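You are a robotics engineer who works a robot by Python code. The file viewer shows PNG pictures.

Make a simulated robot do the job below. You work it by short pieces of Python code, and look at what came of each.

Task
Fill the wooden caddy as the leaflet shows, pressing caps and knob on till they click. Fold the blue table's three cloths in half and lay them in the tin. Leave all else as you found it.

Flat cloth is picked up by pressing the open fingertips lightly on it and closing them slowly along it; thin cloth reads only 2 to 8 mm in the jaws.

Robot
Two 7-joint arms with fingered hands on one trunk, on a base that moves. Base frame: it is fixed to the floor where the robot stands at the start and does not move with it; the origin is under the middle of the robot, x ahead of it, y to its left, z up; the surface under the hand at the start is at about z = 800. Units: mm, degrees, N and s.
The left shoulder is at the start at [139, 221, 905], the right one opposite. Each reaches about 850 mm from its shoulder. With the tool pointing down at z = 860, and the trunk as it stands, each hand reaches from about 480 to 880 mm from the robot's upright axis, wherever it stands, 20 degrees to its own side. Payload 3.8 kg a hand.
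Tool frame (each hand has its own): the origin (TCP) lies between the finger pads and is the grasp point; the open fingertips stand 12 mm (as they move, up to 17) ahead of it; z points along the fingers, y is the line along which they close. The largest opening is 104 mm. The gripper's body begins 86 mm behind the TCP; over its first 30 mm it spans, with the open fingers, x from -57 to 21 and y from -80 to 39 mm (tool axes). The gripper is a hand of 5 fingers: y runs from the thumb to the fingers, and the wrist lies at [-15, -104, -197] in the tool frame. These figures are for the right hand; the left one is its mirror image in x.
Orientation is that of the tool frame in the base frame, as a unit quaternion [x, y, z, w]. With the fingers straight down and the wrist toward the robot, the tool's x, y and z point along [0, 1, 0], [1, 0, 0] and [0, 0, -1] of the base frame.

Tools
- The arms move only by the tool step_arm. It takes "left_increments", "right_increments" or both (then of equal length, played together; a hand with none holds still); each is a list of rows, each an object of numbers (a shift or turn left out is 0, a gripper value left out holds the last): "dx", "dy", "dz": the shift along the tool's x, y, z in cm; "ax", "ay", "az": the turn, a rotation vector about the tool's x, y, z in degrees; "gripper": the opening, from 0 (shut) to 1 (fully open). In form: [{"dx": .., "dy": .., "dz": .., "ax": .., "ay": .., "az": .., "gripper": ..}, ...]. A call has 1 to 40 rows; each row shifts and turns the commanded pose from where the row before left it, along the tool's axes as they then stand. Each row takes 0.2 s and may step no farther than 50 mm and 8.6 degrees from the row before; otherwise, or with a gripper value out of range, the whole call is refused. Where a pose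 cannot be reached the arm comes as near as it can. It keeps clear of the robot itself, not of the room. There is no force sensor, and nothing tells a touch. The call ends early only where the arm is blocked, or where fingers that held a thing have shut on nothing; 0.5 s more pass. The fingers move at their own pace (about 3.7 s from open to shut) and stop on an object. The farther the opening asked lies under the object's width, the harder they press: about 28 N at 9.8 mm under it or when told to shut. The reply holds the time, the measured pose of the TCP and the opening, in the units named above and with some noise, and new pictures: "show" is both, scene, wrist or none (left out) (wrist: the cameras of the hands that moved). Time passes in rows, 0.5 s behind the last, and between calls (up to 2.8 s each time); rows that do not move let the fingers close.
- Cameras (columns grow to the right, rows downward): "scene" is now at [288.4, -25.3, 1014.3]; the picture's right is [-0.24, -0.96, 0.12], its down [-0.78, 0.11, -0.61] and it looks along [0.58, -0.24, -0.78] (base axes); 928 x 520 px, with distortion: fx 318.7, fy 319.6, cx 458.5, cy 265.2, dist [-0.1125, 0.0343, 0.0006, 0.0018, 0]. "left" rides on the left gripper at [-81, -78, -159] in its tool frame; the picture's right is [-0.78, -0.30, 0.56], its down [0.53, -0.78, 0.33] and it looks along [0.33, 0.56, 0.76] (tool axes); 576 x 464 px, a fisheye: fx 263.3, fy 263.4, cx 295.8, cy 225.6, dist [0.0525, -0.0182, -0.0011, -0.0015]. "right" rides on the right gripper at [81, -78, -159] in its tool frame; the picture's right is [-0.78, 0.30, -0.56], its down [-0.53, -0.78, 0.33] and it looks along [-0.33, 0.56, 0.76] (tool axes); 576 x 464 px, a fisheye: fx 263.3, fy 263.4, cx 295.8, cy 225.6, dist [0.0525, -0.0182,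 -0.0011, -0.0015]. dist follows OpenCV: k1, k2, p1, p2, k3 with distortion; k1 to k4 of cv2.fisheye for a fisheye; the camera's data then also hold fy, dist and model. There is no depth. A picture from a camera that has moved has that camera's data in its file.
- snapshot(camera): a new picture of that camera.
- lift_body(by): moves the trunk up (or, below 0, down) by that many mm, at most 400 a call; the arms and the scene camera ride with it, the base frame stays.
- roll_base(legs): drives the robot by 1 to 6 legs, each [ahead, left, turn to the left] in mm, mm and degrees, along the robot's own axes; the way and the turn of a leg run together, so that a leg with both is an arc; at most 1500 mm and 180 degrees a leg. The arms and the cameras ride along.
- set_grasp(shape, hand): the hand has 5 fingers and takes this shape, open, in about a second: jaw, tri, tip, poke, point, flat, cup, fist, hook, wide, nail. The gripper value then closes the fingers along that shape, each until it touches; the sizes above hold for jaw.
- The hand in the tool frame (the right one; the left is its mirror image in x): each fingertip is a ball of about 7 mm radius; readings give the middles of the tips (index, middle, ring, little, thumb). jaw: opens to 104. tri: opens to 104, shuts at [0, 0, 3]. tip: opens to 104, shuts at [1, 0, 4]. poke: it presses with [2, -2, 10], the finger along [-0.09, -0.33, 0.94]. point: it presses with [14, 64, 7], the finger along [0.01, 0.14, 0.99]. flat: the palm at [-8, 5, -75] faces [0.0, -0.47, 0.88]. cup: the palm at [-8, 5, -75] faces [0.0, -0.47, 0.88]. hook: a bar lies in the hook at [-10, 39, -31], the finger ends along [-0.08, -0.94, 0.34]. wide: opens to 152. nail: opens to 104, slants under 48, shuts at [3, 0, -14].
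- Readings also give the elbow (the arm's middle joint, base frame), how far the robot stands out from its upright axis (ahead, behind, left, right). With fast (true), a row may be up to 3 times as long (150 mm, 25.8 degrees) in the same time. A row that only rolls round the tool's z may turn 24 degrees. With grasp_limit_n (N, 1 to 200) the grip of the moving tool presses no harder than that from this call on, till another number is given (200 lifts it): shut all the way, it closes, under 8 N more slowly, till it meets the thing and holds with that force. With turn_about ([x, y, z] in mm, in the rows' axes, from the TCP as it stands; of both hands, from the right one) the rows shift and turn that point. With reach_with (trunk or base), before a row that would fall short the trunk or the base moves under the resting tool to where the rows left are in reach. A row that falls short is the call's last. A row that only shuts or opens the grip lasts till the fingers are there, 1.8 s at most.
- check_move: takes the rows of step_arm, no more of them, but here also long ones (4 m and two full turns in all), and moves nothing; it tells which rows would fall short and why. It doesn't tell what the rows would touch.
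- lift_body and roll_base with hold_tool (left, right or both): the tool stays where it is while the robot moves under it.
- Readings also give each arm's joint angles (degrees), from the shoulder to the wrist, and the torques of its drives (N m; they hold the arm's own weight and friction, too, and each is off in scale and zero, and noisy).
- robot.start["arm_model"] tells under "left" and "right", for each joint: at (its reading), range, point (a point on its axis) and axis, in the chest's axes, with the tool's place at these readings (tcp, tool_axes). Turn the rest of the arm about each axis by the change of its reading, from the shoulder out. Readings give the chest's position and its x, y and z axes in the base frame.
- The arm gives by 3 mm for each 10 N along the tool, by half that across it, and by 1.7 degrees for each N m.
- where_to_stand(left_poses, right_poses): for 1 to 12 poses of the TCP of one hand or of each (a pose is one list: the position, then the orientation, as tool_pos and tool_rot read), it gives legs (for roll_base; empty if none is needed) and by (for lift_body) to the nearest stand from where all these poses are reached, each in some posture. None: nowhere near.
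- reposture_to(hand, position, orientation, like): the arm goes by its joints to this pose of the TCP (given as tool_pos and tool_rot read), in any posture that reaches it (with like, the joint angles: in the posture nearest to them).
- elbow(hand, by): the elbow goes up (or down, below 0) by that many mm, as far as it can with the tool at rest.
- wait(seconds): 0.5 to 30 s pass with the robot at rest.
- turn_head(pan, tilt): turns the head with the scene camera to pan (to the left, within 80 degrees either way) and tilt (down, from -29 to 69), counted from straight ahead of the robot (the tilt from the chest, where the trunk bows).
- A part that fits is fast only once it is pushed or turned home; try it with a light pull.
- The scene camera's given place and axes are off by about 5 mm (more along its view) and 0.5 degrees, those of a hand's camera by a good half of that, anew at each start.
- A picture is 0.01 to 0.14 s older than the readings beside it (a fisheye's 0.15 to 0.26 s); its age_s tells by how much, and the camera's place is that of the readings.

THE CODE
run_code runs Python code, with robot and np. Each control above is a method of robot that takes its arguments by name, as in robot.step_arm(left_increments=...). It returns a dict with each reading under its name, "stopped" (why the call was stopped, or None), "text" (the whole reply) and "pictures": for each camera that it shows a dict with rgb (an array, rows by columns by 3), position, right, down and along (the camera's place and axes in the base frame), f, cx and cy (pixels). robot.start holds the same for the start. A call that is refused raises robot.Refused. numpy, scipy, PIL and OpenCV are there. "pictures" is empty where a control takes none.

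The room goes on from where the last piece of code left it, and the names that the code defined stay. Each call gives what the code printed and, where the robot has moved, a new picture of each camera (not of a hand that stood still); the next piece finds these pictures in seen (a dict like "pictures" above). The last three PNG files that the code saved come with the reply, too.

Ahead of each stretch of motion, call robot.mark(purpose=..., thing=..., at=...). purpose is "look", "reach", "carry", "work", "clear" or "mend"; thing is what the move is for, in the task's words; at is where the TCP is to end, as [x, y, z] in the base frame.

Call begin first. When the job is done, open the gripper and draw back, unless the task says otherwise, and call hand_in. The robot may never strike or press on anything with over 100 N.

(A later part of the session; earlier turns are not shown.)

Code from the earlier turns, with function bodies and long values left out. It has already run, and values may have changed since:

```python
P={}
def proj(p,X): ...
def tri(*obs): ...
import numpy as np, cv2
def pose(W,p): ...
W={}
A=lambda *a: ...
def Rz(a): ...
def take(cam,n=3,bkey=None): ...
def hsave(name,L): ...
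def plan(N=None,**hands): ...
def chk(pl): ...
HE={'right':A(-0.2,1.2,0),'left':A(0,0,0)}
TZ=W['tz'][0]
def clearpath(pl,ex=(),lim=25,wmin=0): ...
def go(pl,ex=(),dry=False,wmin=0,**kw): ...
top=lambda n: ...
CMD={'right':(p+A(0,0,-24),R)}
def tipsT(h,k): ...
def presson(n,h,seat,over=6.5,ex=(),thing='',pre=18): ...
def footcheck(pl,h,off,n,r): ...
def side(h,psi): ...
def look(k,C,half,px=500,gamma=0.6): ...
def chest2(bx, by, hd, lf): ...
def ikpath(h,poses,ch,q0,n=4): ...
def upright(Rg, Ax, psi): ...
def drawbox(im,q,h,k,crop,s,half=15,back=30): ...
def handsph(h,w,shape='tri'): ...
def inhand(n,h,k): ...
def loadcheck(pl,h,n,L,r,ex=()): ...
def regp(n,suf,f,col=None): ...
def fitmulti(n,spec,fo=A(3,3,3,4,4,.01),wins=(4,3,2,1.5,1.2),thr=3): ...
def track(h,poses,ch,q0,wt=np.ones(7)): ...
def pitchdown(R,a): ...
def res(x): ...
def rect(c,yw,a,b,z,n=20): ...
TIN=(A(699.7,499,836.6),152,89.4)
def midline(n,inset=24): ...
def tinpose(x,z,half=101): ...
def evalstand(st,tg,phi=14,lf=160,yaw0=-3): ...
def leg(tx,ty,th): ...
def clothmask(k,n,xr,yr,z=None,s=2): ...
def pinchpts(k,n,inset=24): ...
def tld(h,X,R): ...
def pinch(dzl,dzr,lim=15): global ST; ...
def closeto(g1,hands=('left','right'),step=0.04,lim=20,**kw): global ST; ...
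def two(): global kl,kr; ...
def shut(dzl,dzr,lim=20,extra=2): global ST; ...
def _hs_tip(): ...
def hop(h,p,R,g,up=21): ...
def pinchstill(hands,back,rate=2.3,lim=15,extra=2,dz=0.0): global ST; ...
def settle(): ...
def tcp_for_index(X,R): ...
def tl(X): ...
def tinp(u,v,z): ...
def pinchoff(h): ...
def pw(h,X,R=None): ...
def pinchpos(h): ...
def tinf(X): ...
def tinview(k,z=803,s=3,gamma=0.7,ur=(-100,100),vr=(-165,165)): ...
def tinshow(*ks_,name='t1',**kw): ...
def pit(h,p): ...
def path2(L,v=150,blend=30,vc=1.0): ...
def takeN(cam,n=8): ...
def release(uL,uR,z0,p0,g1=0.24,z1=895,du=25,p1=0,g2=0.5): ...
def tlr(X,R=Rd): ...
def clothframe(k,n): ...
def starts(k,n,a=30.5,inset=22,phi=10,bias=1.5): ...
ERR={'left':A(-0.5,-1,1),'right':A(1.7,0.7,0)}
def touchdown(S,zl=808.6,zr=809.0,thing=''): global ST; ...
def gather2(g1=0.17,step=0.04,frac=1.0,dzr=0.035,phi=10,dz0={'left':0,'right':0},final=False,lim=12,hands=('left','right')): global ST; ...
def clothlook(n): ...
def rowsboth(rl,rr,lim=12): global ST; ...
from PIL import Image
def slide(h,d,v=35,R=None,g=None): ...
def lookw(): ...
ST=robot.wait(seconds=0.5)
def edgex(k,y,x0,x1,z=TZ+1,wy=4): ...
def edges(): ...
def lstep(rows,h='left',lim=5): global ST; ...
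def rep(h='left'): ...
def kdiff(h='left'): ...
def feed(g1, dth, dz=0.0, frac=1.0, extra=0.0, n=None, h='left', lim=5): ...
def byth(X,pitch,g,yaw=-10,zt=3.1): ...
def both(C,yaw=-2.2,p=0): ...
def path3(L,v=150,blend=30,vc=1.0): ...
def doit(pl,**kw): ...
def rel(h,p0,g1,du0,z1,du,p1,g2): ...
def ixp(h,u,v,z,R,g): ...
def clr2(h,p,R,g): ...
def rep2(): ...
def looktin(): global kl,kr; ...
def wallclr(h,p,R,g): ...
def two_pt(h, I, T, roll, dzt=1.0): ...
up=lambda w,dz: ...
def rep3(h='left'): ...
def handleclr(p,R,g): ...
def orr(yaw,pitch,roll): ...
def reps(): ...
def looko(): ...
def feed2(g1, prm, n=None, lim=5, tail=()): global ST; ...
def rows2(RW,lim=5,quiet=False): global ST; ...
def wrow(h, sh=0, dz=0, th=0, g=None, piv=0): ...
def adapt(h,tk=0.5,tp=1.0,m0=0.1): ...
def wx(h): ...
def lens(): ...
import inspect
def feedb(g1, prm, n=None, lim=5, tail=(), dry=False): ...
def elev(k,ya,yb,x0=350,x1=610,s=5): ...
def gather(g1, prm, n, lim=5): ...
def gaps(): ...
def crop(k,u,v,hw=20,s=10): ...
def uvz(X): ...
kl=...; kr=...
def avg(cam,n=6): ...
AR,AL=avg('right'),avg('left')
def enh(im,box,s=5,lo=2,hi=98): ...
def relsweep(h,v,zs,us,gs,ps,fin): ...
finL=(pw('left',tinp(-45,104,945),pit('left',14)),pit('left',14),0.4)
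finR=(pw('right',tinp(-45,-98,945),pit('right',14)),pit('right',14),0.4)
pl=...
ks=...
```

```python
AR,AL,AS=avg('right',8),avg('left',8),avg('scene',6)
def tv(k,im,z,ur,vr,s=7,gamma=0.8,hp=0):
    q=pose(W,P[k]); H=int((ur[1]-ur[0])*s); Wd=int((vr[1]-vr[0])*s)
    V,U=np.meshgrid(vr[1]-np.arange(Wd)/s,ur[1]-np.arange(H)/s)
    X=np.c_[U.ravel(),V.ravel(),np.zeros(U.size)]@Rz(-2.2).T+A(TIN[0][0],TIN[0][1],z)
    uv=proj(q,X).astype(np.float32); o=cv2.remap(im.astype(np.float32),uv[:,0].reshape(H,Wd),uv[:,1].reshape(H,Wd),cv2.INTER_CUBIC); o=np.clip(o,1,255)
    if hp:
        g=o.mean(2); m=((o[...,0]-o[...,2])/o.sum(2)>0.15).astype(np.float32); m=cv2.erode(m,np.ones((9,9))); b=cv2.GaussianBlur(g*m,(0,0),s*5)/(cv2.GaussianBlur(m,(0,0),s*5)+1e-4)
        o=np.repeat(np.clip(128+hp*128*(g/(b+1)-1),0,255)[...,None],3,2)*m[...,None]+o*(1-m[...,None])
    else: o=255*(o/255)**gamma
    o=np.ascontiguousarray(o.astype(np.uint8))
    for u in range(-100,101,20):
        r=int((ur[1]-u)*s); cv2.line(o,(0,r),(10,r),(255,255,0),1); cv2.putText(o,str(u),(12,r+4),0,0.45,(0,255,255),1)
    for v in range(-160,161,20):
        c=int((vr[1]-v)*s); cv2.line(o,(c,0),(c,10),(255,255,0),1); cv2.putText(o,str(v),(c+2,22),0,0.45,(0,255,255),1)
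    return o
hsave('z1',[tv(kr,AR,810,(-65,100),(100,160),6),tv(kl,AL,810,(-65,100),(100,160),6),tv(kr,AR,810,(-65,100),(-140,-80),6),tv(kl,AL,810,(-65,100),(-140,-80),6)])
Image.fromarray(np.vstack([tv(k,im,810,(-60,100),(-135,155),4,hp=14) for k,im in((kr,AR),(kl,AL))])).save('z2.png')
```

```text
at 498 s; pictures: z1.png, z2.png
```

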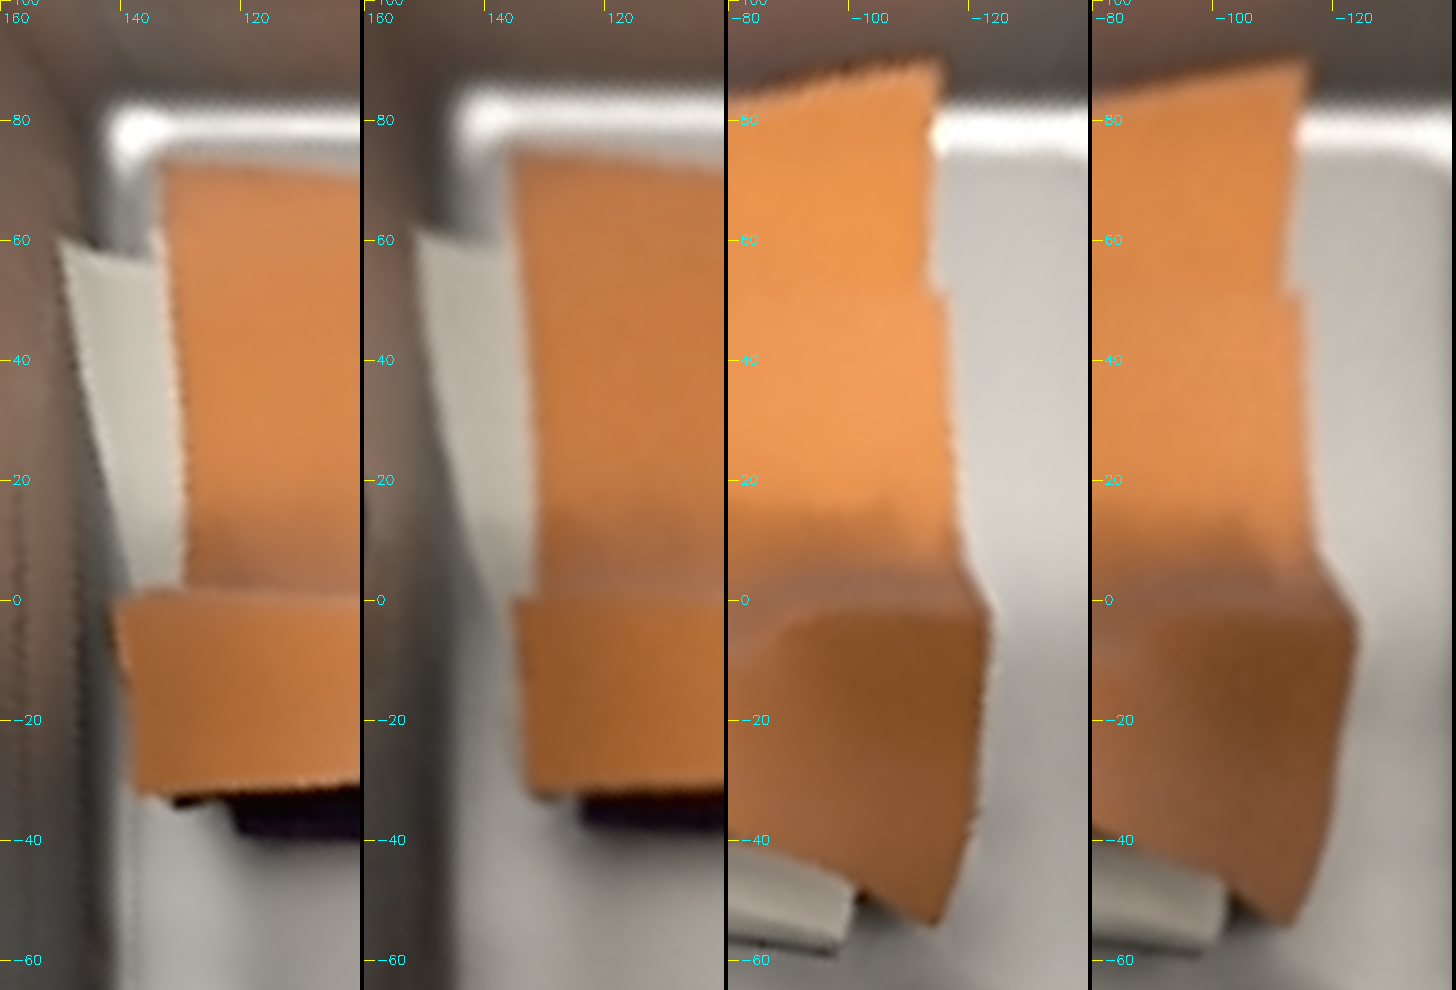

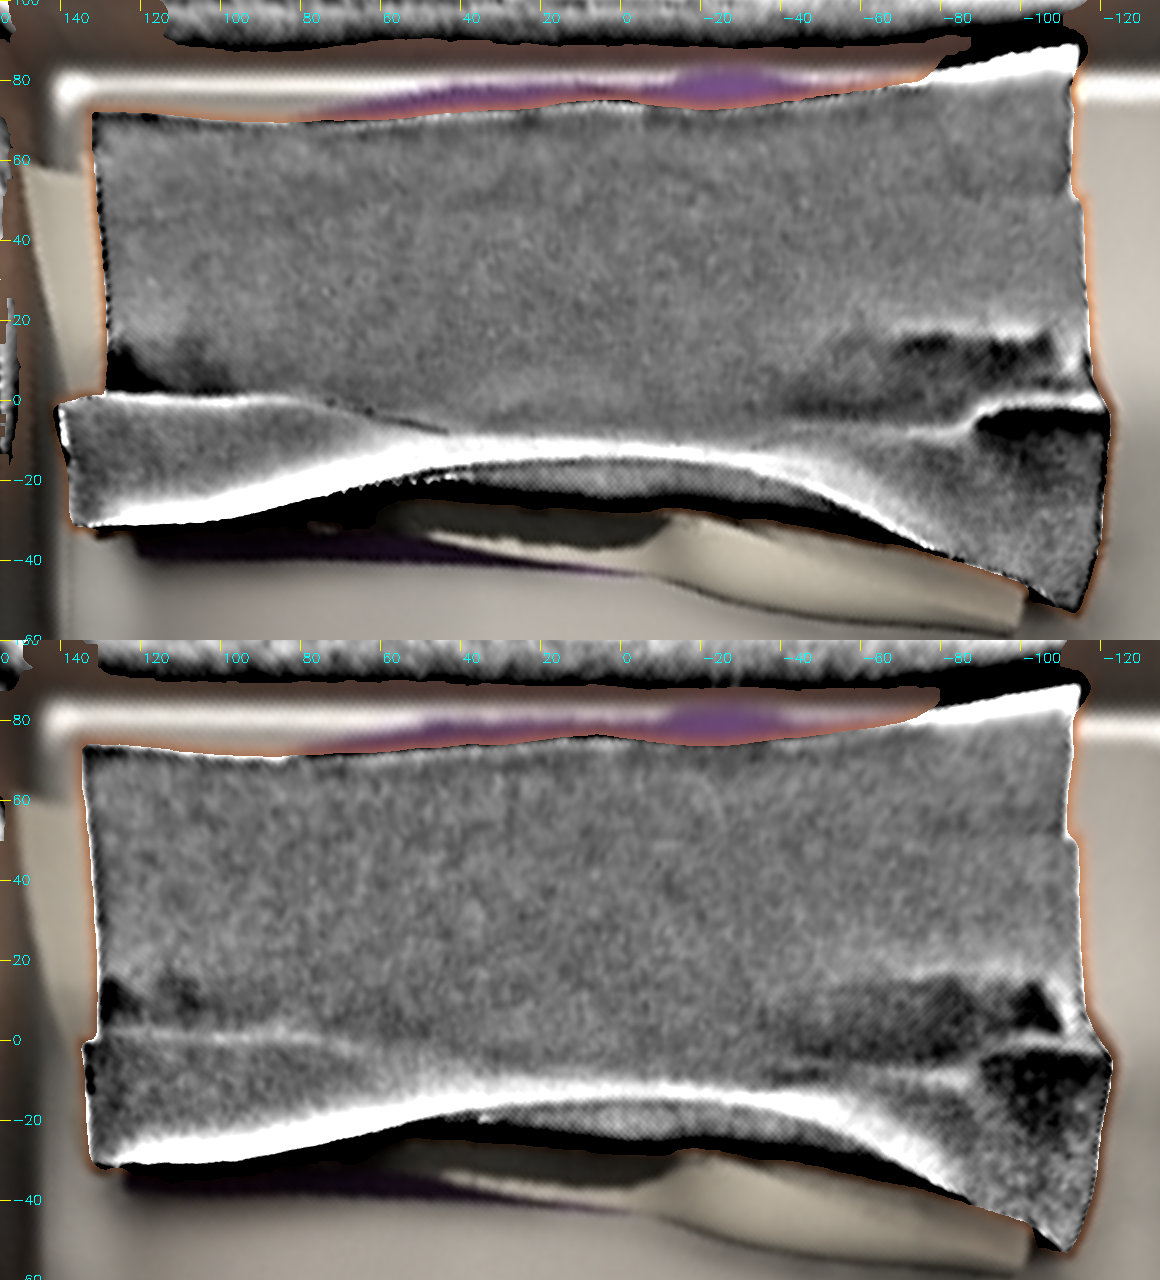

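```python
qr,ql,qs=[pose(W,P[k]) for k in(kr,kl,ks)]
print([uvz(q['position']) for q in(qr,ql,qs)])
def t2(a,b,z=810,s=None):
    o=[(qr,proj(qr,tinp(a[0],a[1],z))[0]),(ql,proj(ql,tinp(b[0],b[1],z))[0])]
    if s is not None: o.append((qs,np.array(s,float)))
    X,r=tri(*o); return uvz(X),r
sc=lambda x,y:(280+x/5-0.4,140+y/5-0.4)
print('left ridge',t2((-0.5,141.3),(0.5,135.5),s=sc(204,443)))
print('left fold',t2((-32.5,138),(-33,133),s=sc(191,493)))
print('left end',t2((73,133.5),(75,135.3),s=sc(254,371)))
print('right end',t2((90.5,-115.7),(90.5,-116.2),s=sc(794,339)))
print('right step',t2((51,-116.5),(51,-115),s=sc(801,391)))
print('right ridge',t2((-3,-124),(-4,-124.3),s=sc(803,458)))
print('right fold',t2((-54.5,-114.5),(-54.5,-113),s=sc(791,553)))
print('mid top',t2((-13,0),(-13,0),s=sc(490,447)))
hsave('z1',[tv(ks,AS,810,(-90,110),(-160,160),4,gamma=0.7)])
```

```text
[array([-176.7,  -30.8, 1081. ]), array([-171.4,   38. , 1084.3]), array([-518.5, -151.5, 1239.1])]
left ridge (array([-15.1, 126.5, 833.9]), [[0.4, -0.5], [0.6, 0.2], [-0.2, 0.1]])
left fold (array([-43.7, 124.6, 831.4]), [[0.2, -0.1], [0.7, -0.6], [-0.6, 0.1]])
left end (array([ 83.5, 140.7, 798.8]), [[-0.1, -0.2], [-0.4, 1.3], [0.9, -0.4]])
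right end (array([  85.6, -113.5,  814. ]), [[-0.7, 0.0], [0.3, 0.5], [0.4, -0.7]])
right step (array([  53.5, -117. ,  806.9]), [[-0.3, -0.2], [0.1, -0.1], [0.1, -0.1]])
right ridge (array([  -8.7, -120.2,  818.8]), [[-0.5, -0.3], [0.2, -0.8], [-0.0, 0.2]])
right fold (array([ -52.3, -116. ,  805.7]), [[0.2, -0.1], [0.1, -0.5], [-0.2, 0.3]])
mid top (array([-30.8,   1. , 841.5]), [[-2.6, -3.7], [2.3, -2.3], [0.7, 0.8]])
at 498 s; pictures: z1.png
```

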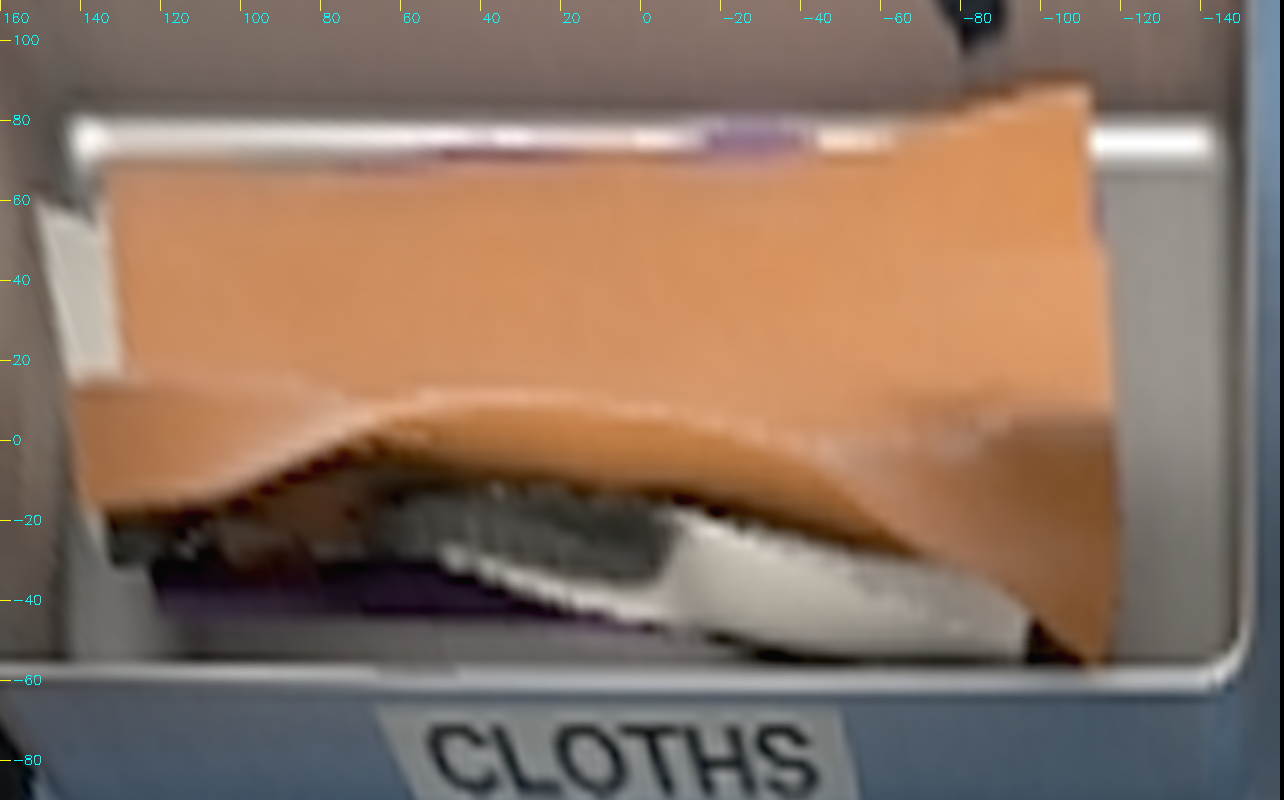

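```python
src=inspect.getsource(clearpath).replace('C[::2]','C').replace('r[::2]','r'); exec(src)
RS=pit('right',-6); gS=0.4
w=[ixp('right',2,-107,45,pit('right',-4),gS),ixp('right',12,-107,19,RS,gS),ixp('right',18,-107,15.6,RS,gS),ixp('right',32,-107,13.6,RS,gS)]
pl=plan(right=dict(wps=w,v=[130,50,25,20],blend=[12,3,2],start=CMD['right']))
print(go(pl,ex=('table',),dry=True))
for u in(32,45,55,62):
    x=ixp('right',u,-107,13,RS,gS); p2=plan(right=dict(wps=w+[x],v=100,start=CMD['right'])); print(u,wallclr('right',*x),chk(p2)[:80])
for p,R,g in pl['right'][1]:
    print(uvz(p+ERR['right']+R@(A(*HE['right'])+A(0,7.3+51*g,4.1)))-A(0,0,TZ),uvz(p+ERR['right']+R@(A(*HE['right'])+A(0,-8-51*g,3)))-A(0,0,TZ))
print(ST['right_fingertips'])
```

```text
right 14 rows; near: {'tin': (1.8, 'middle', 13), 'blower': (24.7, 'little', 6), 'caddy': (16.3, 'little', 11)}
  hand-hand (31, 0)
True
32 {'right': (15.9, 'ring')} every row is in reach
right fingertips at the last pose, as now bent (base frame
45 {'right': (15.9, 'ring')} every row is in reach
right fingertips at the last pose, as now bent (base frame
55 {'back': (12.9, 'index'), 'right': (15.9, 'ring')} every row is in reach
right fingertips at the last pose, as now bent (base frame
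62 {'back': (6.3, 'index'), 'right': (15.9, 'ring')} every row is in reach
right fingertips at the last pose, as now bent (base frame
[-16.   -95.2  145.14] [ -70.2  -103.9   133.64]
[-12.9  -97.1  128.74] [ -67.6  -105.8   119.94]
[  -8.   -100.2   102.74] [ -63.3  -108.9    98.24]
[  -3.2  -103.4    75.24] [ -58.6  -112.1    75.24]
[   1.9  -106.4    47.84] [ -53.4  -115.1    52.34]
[   5.4  -107.     36.34] [ -49.8  -115.7    41.94]
[   9.   -107.     26.84] [ -46.1  -115.7    33.14]
[  13.   -107.     18.64] [ -42.   -115.7    25.54]
[  17.3  -107.     16.04] [ -37.7  -115.7    22.94]
[  21.3  -107.     15.14] [ -33.7  -115.7    22.04]
[  25.2  -107.     14.54] [ -29.8  -115.7    21.44]
[  28.9  -107.     14.04] [ -26.1  -115.7    20.94]
[  31.2  -107.     13.74] [ -23.8  -115.7    20.64]
[  32.   -107.     13.64] [ -23.   -115.7    20.44]
[[0.2, 27.9, 4.2], [-8.9, -2.8, -46.8], [-25.6, -6.8, -54.3], [-36.2, -9.4, -61.5], [0.4, -29.0, 3.4]]
at 498 s; pictures: scene
```

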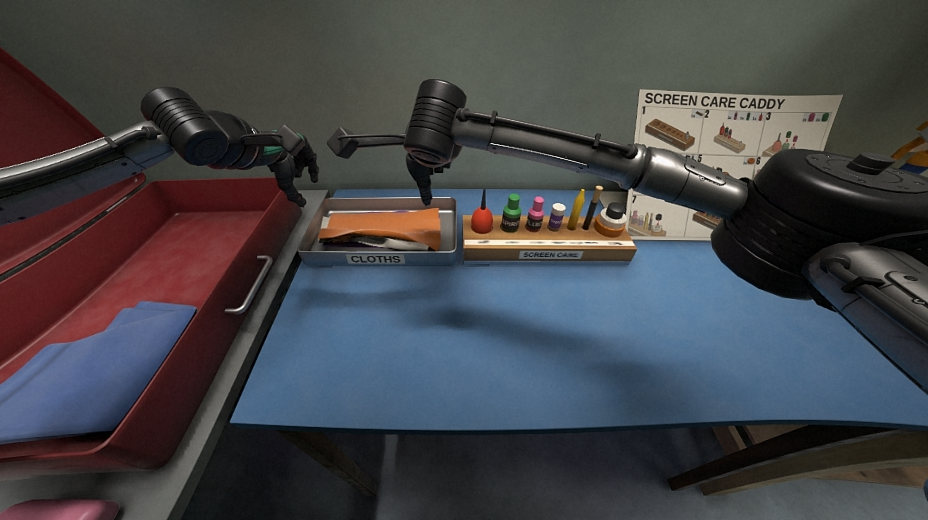

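```python
robot.mark(purpose='work',thing='orange cloth',at=list(w[-1][0].round(0)))
doit(pl); rep3('right')
def lk(n=3):
    global AR,AL
    looktin(); AR,AL=avg('right',n),avg('left',n)
    Image.fromarray(np.vstack([tv(k,im,808,(-70,100),(-145,155),3.6) for k,im in((kr,AR),(kl,AL))])).save('t1.png')
lk()
```

```text
right 14 rows; near: {'tin': (1.8, 'middle', 13), 'blower': (24.7, 'little', 6), 'caddy': (16.3, 'little', 11)}
  hand-hand (31, 0)
  right miss [-1.35  0.37  0.78] [-0.08 -0.14  0.12]
  right [695.4 387.  821.8] w 42.0 q [89.9, 3.4, -83.9, 49.3, 58.4, -62.0, 42.3] elb [356.0, 155.1, 1052.0]
  t 501.2 stopped None chest [36.9, 376.2, 1112.6]
right [array([  30.8, -106.4,   14.3]), array([ -25.1, -115.1,   20.9])] miss [-1.35  0.37  0.78] w 42.0 [ 0.2 27.9  4.2] [  0.4 -29.    3.4] [16.4, -0.6, 4.11, 1.01, -0.21, 0.48, 0.06]
at 501 s; pictures: scene, right, t1.png
```

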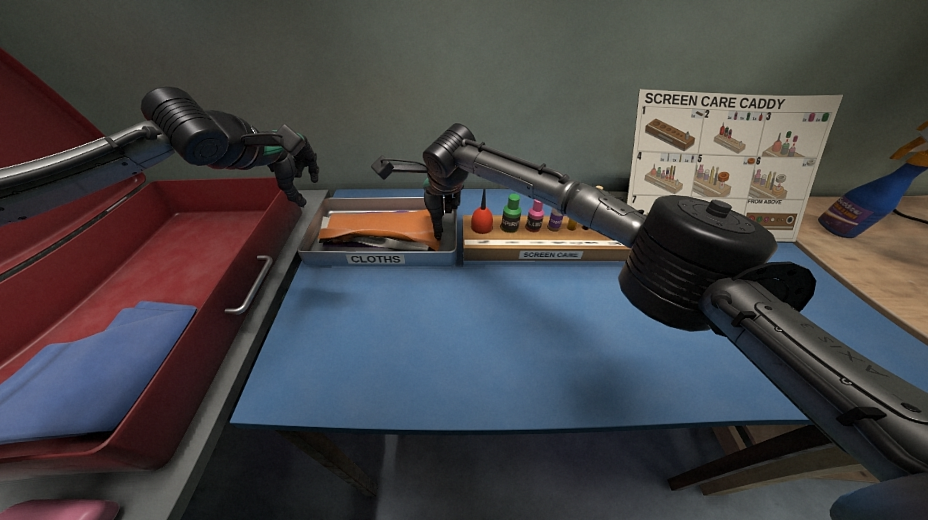

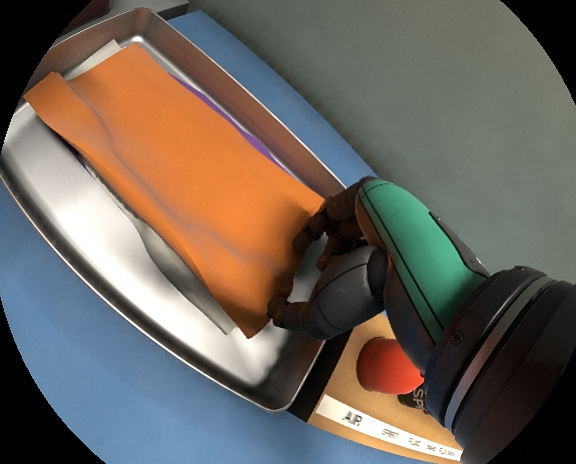

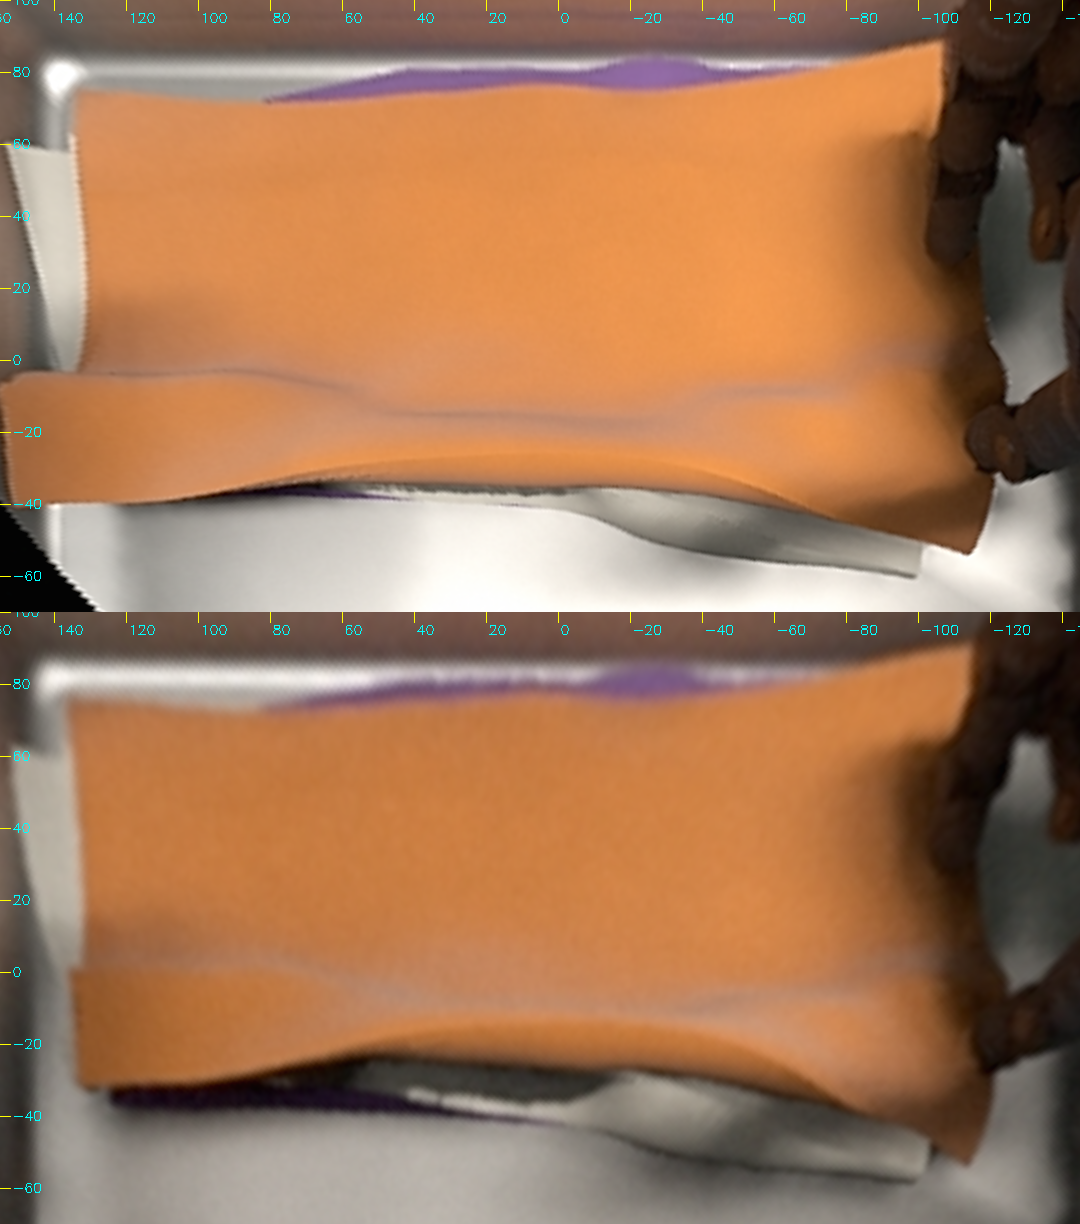

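```python
w=[ixp('right',34,-107,11.8,RS,gS),ixp('right',42,-107,11.2,RS,gS)]
pl=plan(right=dict(wps=w,v=[10,14],blend=[1],start=CMD['right']))
robot.mark(purpose='work',thing='orange cloth',at=list(w[-1][0].round(0)))
doit(pl); rep3('right'); lk(6)
Image.fromarray(tv(kr,AR,808,(20,100),(-125,145),4,hp=25)).save('z2.png')
```

```text
right 7 rows; near: {'caddy': (15.0, 'little', 2), 'tin': (-0.6, 'middle', 5)}
  hand-hand (117, 6)
  right miss [-1.65  1.25  1.38] [ 0.01 -0.22  0.28]
  right [705.1 387.5 820. ] w 42.0 q [89.8, 0.6, -83.2, 43.6, 59.1, -60.6, 39.2] elb [356.2, 169.0, 1053.1]
  t 502.7 stopped None chest [36.9, 376.2, 1112.6]
right [array([  40.5, -105.4,   12.6]), array([ -15.4, -114.3,   19. ])] miss [-1.65  1.25  1.38] w 42.0 [ 0.2 27.9  4.2] [  0.4 -29.    3.4] [16.34, -0.59, 3.61, 0.87, -0.14, 0.49, 0.05]
at 503 s; pictures: scene, right, t1.png, z2.png
```

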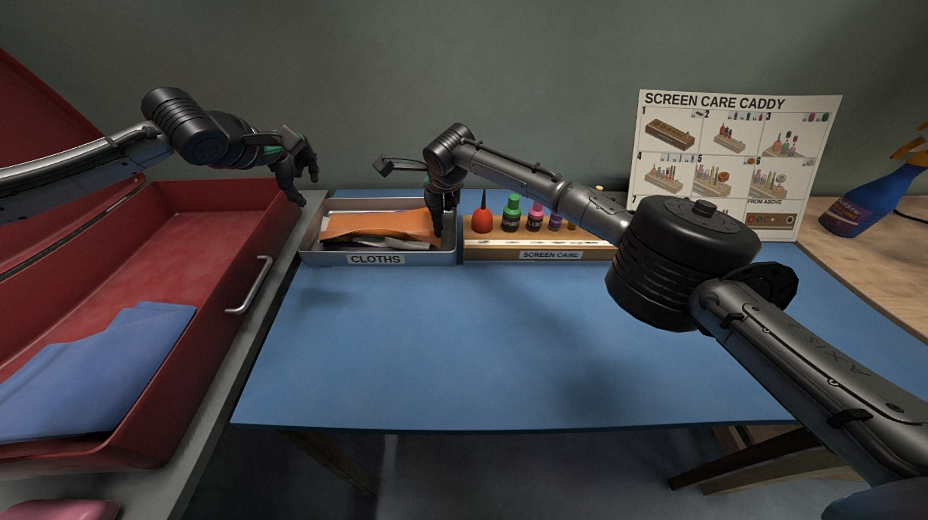

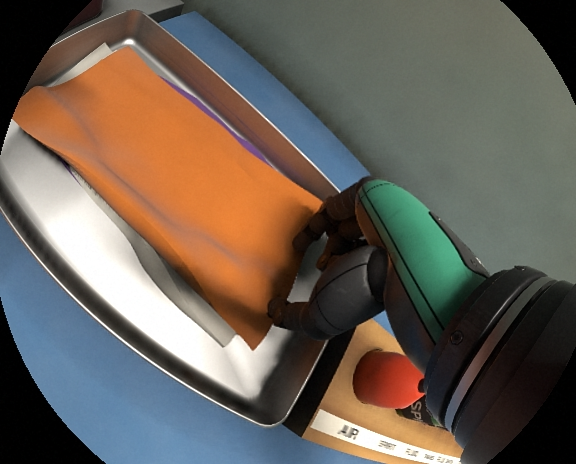

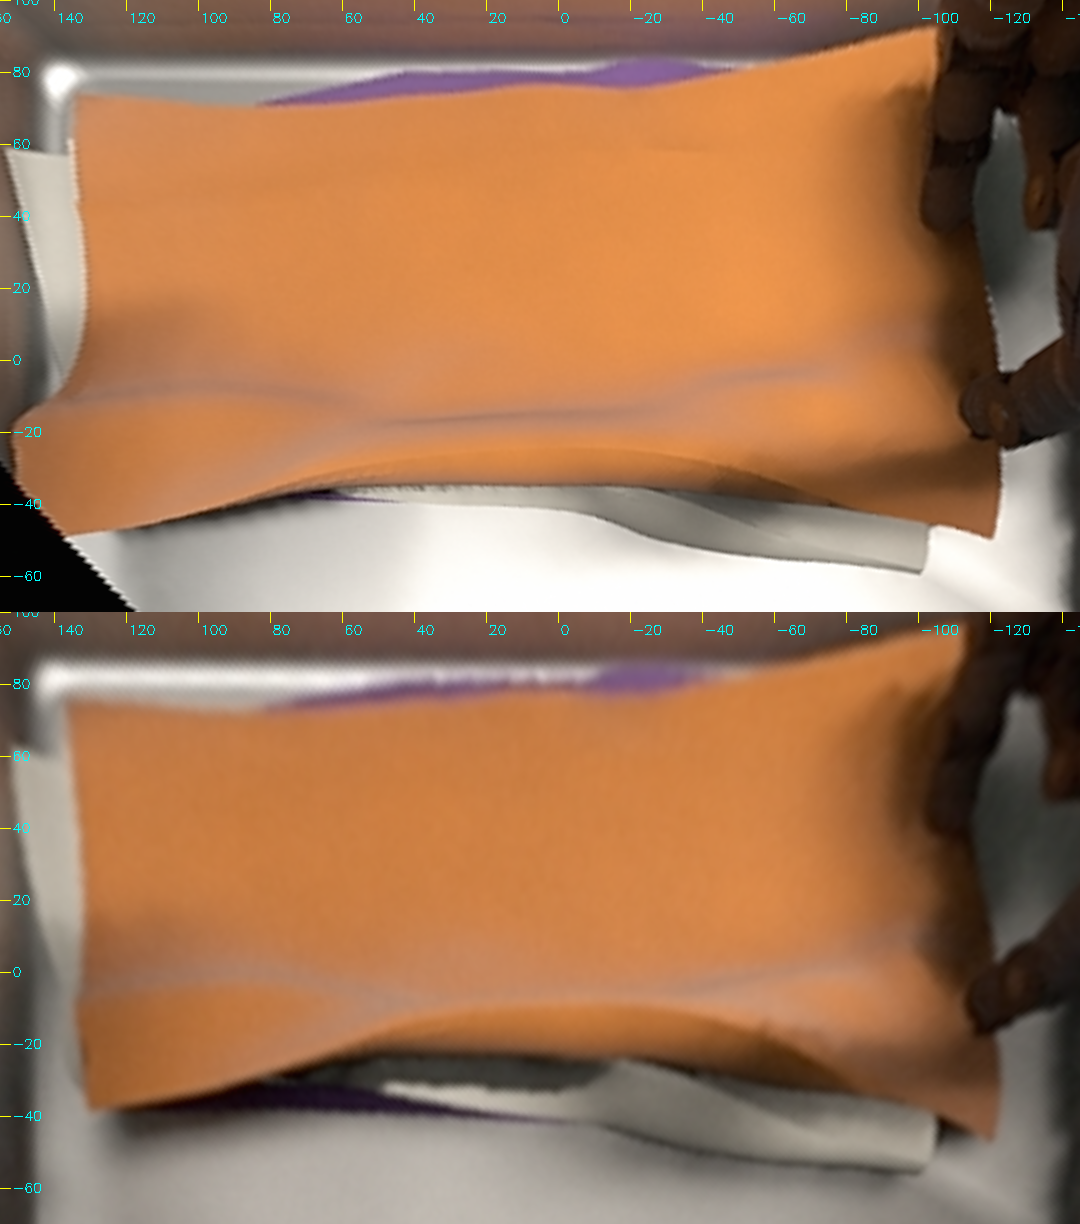

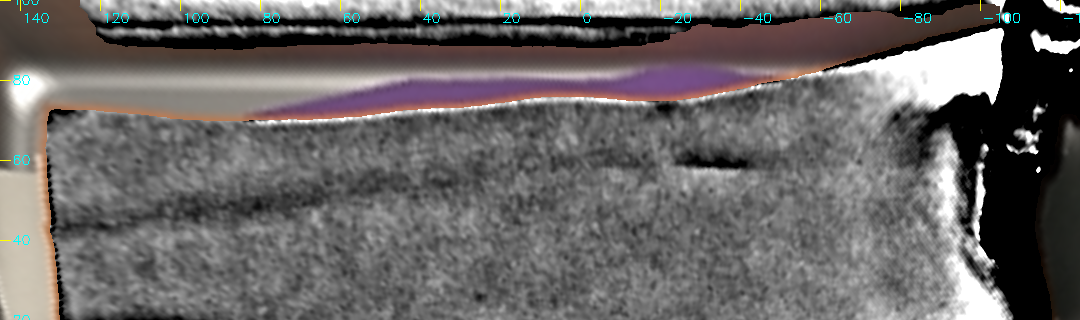

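```python
def surf(u): return np.interp(u,[-55,-45,-18,-8,8,20,90],[800,828,833,828,814,809.5,809.5])
def bodyclr(h,p,R,g):
    nm,C,r=handsph(h,g*103,'tip'); nm=np.array(nm); X=p+ERR[h]+R@A(*HE[h])+C@R.T; Q=(X-tinp(0,0,0))@Rz(-2.2); m=(nm!='index')&(Q[:,1]<140)
    d=np.min([Q[m,2]-np.sqrt(1-f*f)*r[m]-surf(Q[m,0]+f*r[m]) for f in(-.8,-.4,0,.4)],0); return round(float(d.min()),1),str(nm[m][d.argmin()])
for yaw in(-10,-30,-45):
  for pt in(-6,-12):
    for roll in(0,10,20):
      for g in(0.05,0.15):
        R=orr(yaw,pt,roll); a=ixp('left',30,120,16.5,R,g); b=ixp('left',56,120,16.5,R,g)
        print(yaw,pt,roll,g,bodyclr('left',*a),wallclr('left',*a),wallclr('left',*b))
print(orr(-10,0,10)[:,2])
```

```text
-10 -6 0 0.05 (-3.0, 'thumb') {'left': (11.7, 'ring')} {'back': (9.5, 'middle'), 'left': (11.7, 'ring')}
-10 -6 0 0.15 (-10.7, 'thumb') {'left': (12.0, 'ring')} {'back': (11.2, 'index'), 'left': (12.0, 'ring')}
-10 -6 10 0.05 (-3.1, 'thumb') {'left': (18.7, 'ring')} {'back': (10.5, 'index'), 'left': (18.7, 'ring')}
-10 -6 10 0.15 (-10.8, 'thumb') {'left': (18.8, 'ring')} {'back': (11.4, 'index'), 'left': (18.8, 'ring')}
-10 -6 20 0.05 (-3.2, 'thumb') {} {'back': (10.3, 'index')}
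-10 -6 20 0.15 (-11.0, 'thumb') {'left': (19.2, 'thumb')} {'back': (11.4, 'index'), 'left': (19.2, 'thumb')}
-10 -12 0 0.05 (-0.4, 'thumb') {'left': (9.7, 'ring')} {'back': (5.9, 'middle'), 'left': (9.7, 'ring')}
-10 -12 0 0.15 (-7.0, 'thumb') {'left': (10.4, 'ring')} {'back': (7.7, 'index'), 'left': (10.4, 'ring')}
-10 -12 10 0.05 (-0.5, 'thumb') {'left': (17.0, 'ring')} {'back': (7.0, 'index'), 'left': (17.0, 'ring')}
-10 -12 10 0.15 (-7.1, 'thumb') {'left': (17.5, 'ring')} {'back': (8.1, 'index'), 'left': (17.5, 'ring')}
-10 -12 20 0.05 (-0.7, 'thumb') {} {'back': (6.6, 'index')}
-10 -12 20 0.15 (-7.2, 'thumb') {'left': (19.3, 'thumb')} {'back': (7.8, 'index'), 'left': (19.3, 'thumb')}
-30 -6 0 0.05 (-1.2, 'thumb') {'left': (6.1, 'thumb')} {'back': (9.4, 'middle'), 'left': (6.1, 'thumb')}
-30 -6 0 0.15 (-7.9, 'thumb') {'left': (2.6, 'thumb')} {'back': (11.4, 'ring'), 'left': (2.6, 'thumb')}
-30 -6 10 0.05 (-1.3, 'thumb') {'left': (9.3, 'thumb')} {'back': (11.5, 'middle'), 'left': (9.3, 'thumb')}
-30 -6 10 0.15 (-8.1, 'thumb') {'left': (5.5, 'thumb')} {'back': (14.3, 'middle'), 'left': (5.5, 'thumb')}
-30 -6 20 0.05 (-1.5, 'thumb') {'left': (12.3, 'thumb')} {'back': (12.9, 'middle'), 'left': (12.3, 'thumb')}
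-30 -6 20 0.15 (-8.3, 'thumb') {'left': (8.1, 'thumb')} {'back': (16.2, 'middle'), 'left': (8.1, 'thumb')}
-30 -12 0 0.05 (1.1, 'thumb') {'back': (19.7, 'ring'), 'left': (8.4, 'thumb')} {'back': (5.9, 'middle'), 'left': (8.4, 'thumb')}
-30 -12 0 0.15 (-4.2, 'thumb') {'left': (4.8, 'thumb')} {'back': (8.2, 'middle'), 'left': (4.8, 'thumb')}
-30 -12 10 0.05 (1.0, 'thumb') {'left': (11.1, 'thumb')} {'back': (7.6, 'middle'), 'left': (11.1, 'thumb')}
-30 -12 10 0.15 (-4.4, 'thumb') {'left': (7.2, 'thumb')} {'back': (10.4, 'middle'), 'left': (7.2, 'thumb')}
-30 -12 20 0.05 (0.8, 'thumb') {'left': (13.5, 'thumb')} {'back': (8.8, 'middle'), 'left': (13.5, 'thumb')}
-30 -12 20 0.15 (-4.6, 'thumb') {'left': (9.2, 'thumb')} {'back': (12.2, 'middle'), 'left': (9.2, 'thumb')}
-45 -6 0 0.05 (-0.1, 'thumb') {'left': (-0.4, 'thumb')} {'back': (10.0, 'middle'), 'left': (-0.4, 'thumb')}
-45 -6 0 0.15 (36.6, 'middle') {'left': (-5.4, 'thumb')} {'back': (10.9, 'ring'), 'left': (-5.4, 'thumb')}
-45 -6 10 0.05 (-0.2, 'thumb') {'left': (1.9, 'thumb')} {'back': (13.1, 'middle'), 'left': (1.9, 'thumb')}
-45 -6 10 0.15 (37.5, 'middle') {'left': (-3.3, 'thumb')} {'back': (15.6, 'ring'), 'left': (-3.3, 'thumb')}
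-45 -6 20 0.05 (-0.4, 'thumb') {'left': (4.2, 'thumb')} {'back': (16.0, 'middle'), 'left': (4.2, 'thumb')}
-45 -6 20 0.15 (16.3, 'thumb') {'left': (-1.2, 'thumb')} {'back': (19.1, 'middle'), 'left': (-1.2, 'thumb')}
-45 -12 0 0.05 (2.2, 'thumb') {'back': (18.3, 'ring'), 'left': (2.5, 'thumb')} {'back': (6.5, 'middle'), 'left': (2.5, 'thumb')}
-45 -12 0 0.15 (34.4, 'middle') {'left': (-2.4, 'thumb')} {'back': (8.9, 'middle'), 'left': (-2.4, 'thumb')}
-45 -12 10 0.05 (2.1, 'thumb') {'left': (4.6, 'thumb')} {'back': (9.3, 'middle'), 'left': (4.6, 'thumb')}
-45 -12 10 0.15 (34.2, 'thumb') {'left': (-0.7, 'thumb')} {'back': (12.2, 'middle'), 'left': (-0.7, 'thumb')}
-45 -12 20 0.05 (1.9, 'thumb') {'left': (6.5, 'thumb')} {'back': (12.0, 'middle'), 'left': (6.5, 'thumb')}
-45 -12 20 0.15 (15.6, 'thumb') {'left': (0.8, 'thumb')} {'back': (15.4, 'middle'), 'left': (0.8, 'thumb')}
[ 0.03  0.17 -0.98]
at 503 s; pictures: none, as the robot has not moved
```

```python
RL_=orr(-15,-10,0); gL=0.05
w=[ixp('left',24,118,60,orr(-14,-7,0),gL),ixp('left',26,118,21,RL_,gL),ixp('left',29,118,17.9,RL_,gL),ixp('left',34,118,17.5,RL_,gL)]
pl=plan(left=dict(wps=w,v=[90,50,14,10],blend=[12,2,1],start=CMD['left']))
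print(wallclr('left',*w[-1]))
if go(pl,ex=('table',),dry=True):
    robot.mark(purpose='work',thing='orange cloth',at=list(w[-1][0].round(0)))
    doit(pl,grasp_limit_n=5); rep3('left'); rep3('right'); lk(6)
    Image.fromarray(np.vstack([tv(k,im,808,(20,100),(-125,145),4,hp=25) for k,im in((kr,AR),(kl,AL))])).save('z2.png')
```

```text
{'left': (13.5, 'ring')}
  left 17 rows; near: {'tin': (5.6, 'middle', 15)}
  hand-hand (61, 12)
  left 17 rows; near: {'tin': (5.6, 'middle', 15)}
  hand-hand (61, 12)
  left miss [-0.2   0.69 -1.37] [-0.04  0.4  -0.01]
  left [729.3 621.9 822.1] w 4.5 q [87.3, 32.4, -74.2, 47.9, 75.3, -61.8, 1.4] elb [345.9, 718.0, 1052.0]
  t 506.5 stopped None chest [36.9, 376.2, 1112.6]
left [array([ 33.4, 118. ,  15.9]), array([ 14. , 123.1,  20.6])] miss [-0.2   0.69 -1.37] w 4.5 [-0.7  9.7  4.3] [ -0.1 -10.8   3.3] [15.38, 1.7, 4.76, 1.23, 0.04, 0.79, 0.02]
right [array([  40.5, -105.6,   11.8]), array([ -15.4, -114.3,   18.2])] miss [-1.65  1.15  0.58] w 42.0 [ 0.2 27.9  4.2] [  0.4 -29.    3.4] [16.15, -0.31, 3.6, 0.93, -0.18, 0.45, 0.07]
at 507 s; pictures: scene, left, t1.png, z2.png
```

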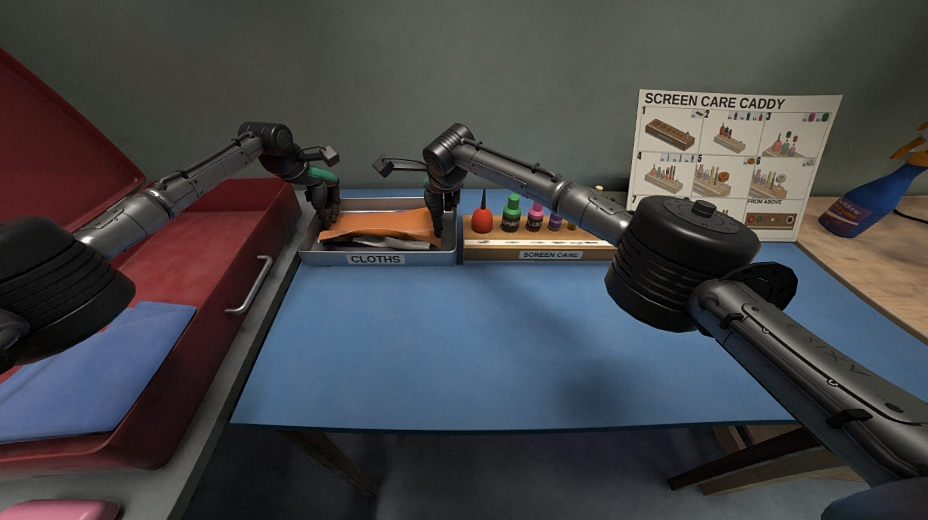

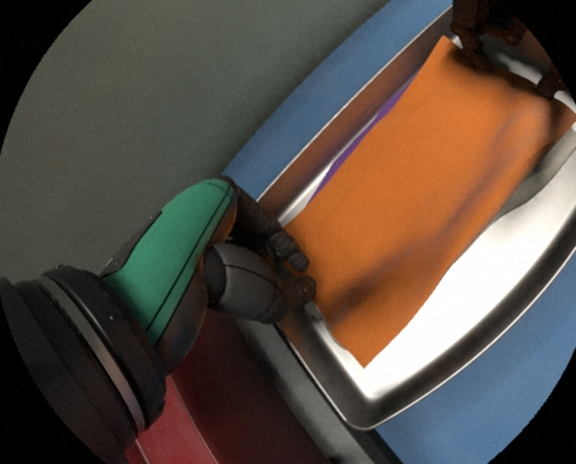

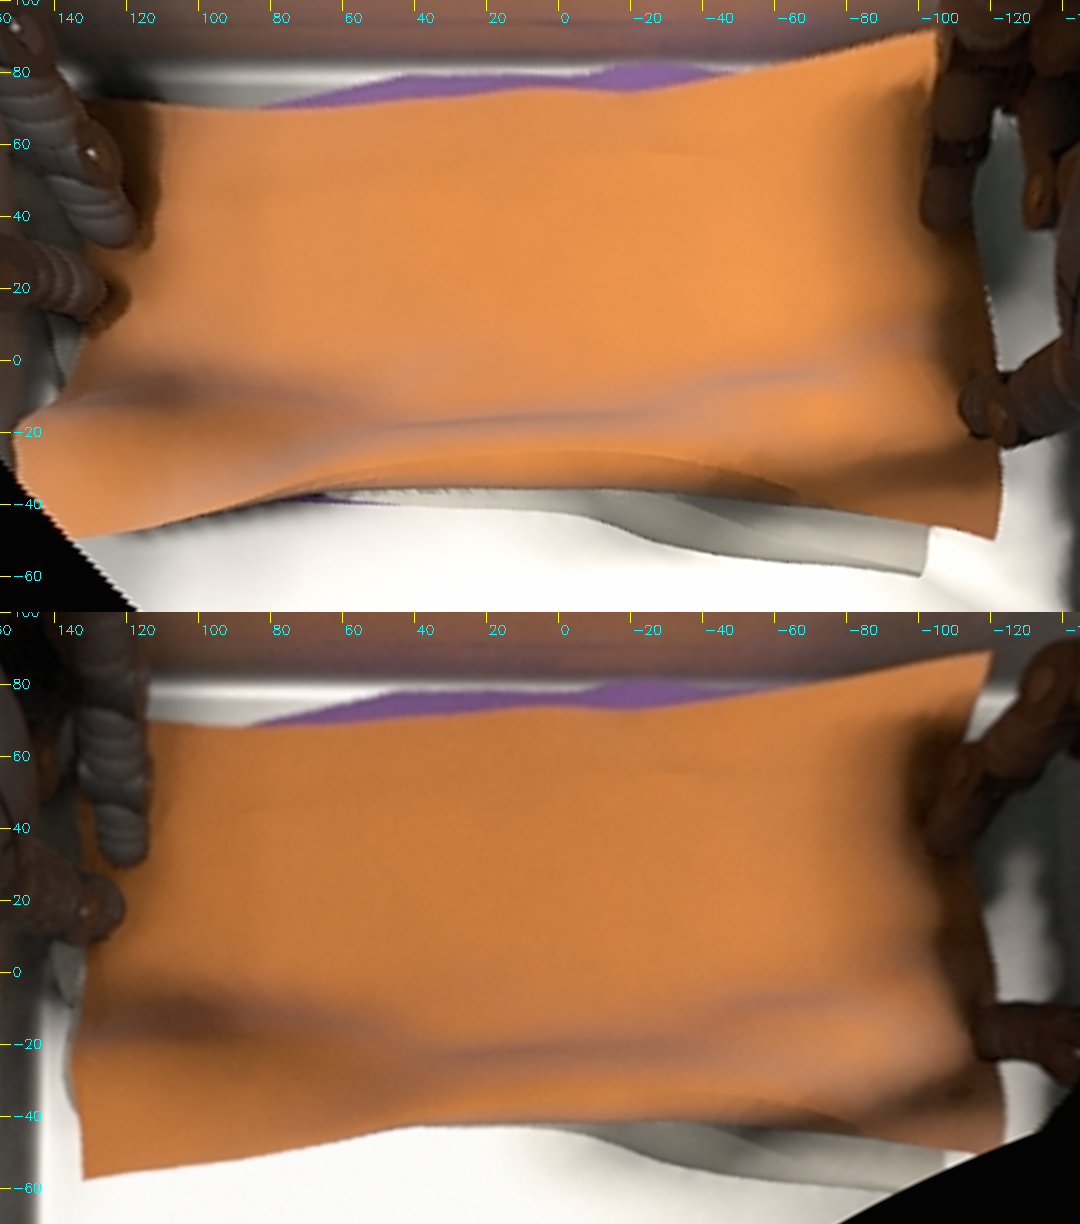

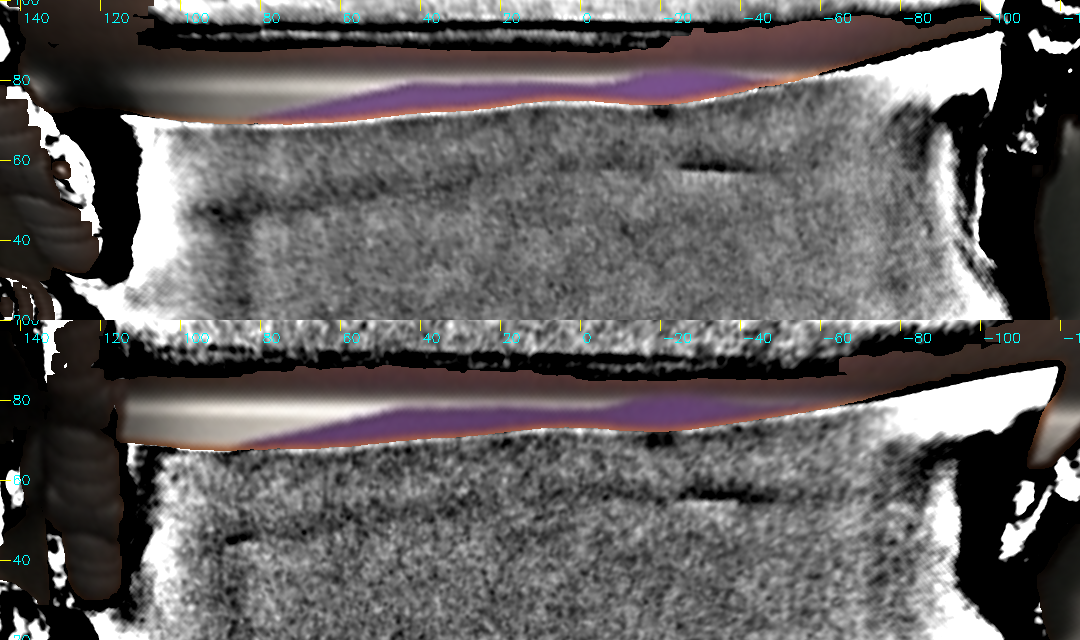

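```python
def edgeu(k,im,v,u0,u1,z=808,wv=5):
    q=pose(W,P[k]); us=np.arange(u0,u1,0.2); out=[]
    for vv in np.arange(v-wv,v+wv+0.1,1.0):
        X=np.c_[us,np.full(len(us),vv),np.zeros(len(us))]@Rz(-2.2).T+A(TIN[0][0],TIN[0][1],z); uv=proj(q,X).astype(np.float32)
        c=cv2.remap(im.astype(np.float32),uv[:,0][None],uv[:,1][None],cv2.INTER_LINEAR)[0]; out.append((c[:,0]-c[:,2])/(c.sum(1)+1))
    s=np.mean(out,0); a,b=np.median(s[:12]),np.median(s[-12:]); m=(a+b)/2; i=np.nonzero(np.diff(np.sign(s-m)))[0]
    return round(float(us[i[0]]+0.2*(m-s[i[0]])/(s[i[0]+1]-s[i[0]])),1) if len(i) else None
def marks():
    global kr,AR
    settle(); kr=take('right'); W['e_'+kr]=W['e_R273'].copy(); AR=avg('right',2)
    return dict(foldL=edgeu(kr,AR,118,-58,-25),endL=edgeu(kr,AR,95,60,81),foldR=edgeu(kr,AR,-112,-58,-30,wv=3),endR=edgeu(kr,AR,-90,78,104))
m0=marks(); print(m0); u_,z_=34,17.5
for i in range(4):
    u_+=1.6; z_-=0.6; p,R,g=ixp('left',u_,118,z_,RL_,gL); pc=CMD['left'][0]; d=p-pc
    a=R.T@A(0,0,d[2])/10; b=R.T@(d*A(1,1,0))/10
    lstep([dict(dx=a[0],dy=a[1],dz=a[2]),dict(dx=b[0],dy=b[1],dz=b[2])],'left',5); m=marks(); print(i,m); rep3('left')
    if m['foldL']-m0['foldL']>0.6: break
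print(u_,z_)
```

```text
{'foldL': -47.0, 'endL': 70.1, 'foldR': -47.1, 'endR': 89.6}
left w 4.5 miss [-0.4   0.55 -1.27] tips [-0.7  9.7  4.3] [ -0.1 -10.8   3.3] world [738.11 615.5   14.61] [718.98 621.27  19.32] tq [15.42, 1.58, 4.75, 1.22, 0.07, 0.73, 0.0] 507.2
0 {'foldL': -46.2, 'endL': 70.7, 'foldR': -47.1, 'endR': 89.6}
left [array([ 34.8, 117.9,  15.4]), array([ 15.4, 122.9,  20.1])] miss [-0.4   0.55 -1.27] w 4.5 [-0.7  9.7  4.3] [ -0.1 -10.8   3.3] [15.42, 1.58, 4.75, 1.22, 0.07, 0.73, 0.0]
35.6 16.9
at 507 s; pictures: scene
```

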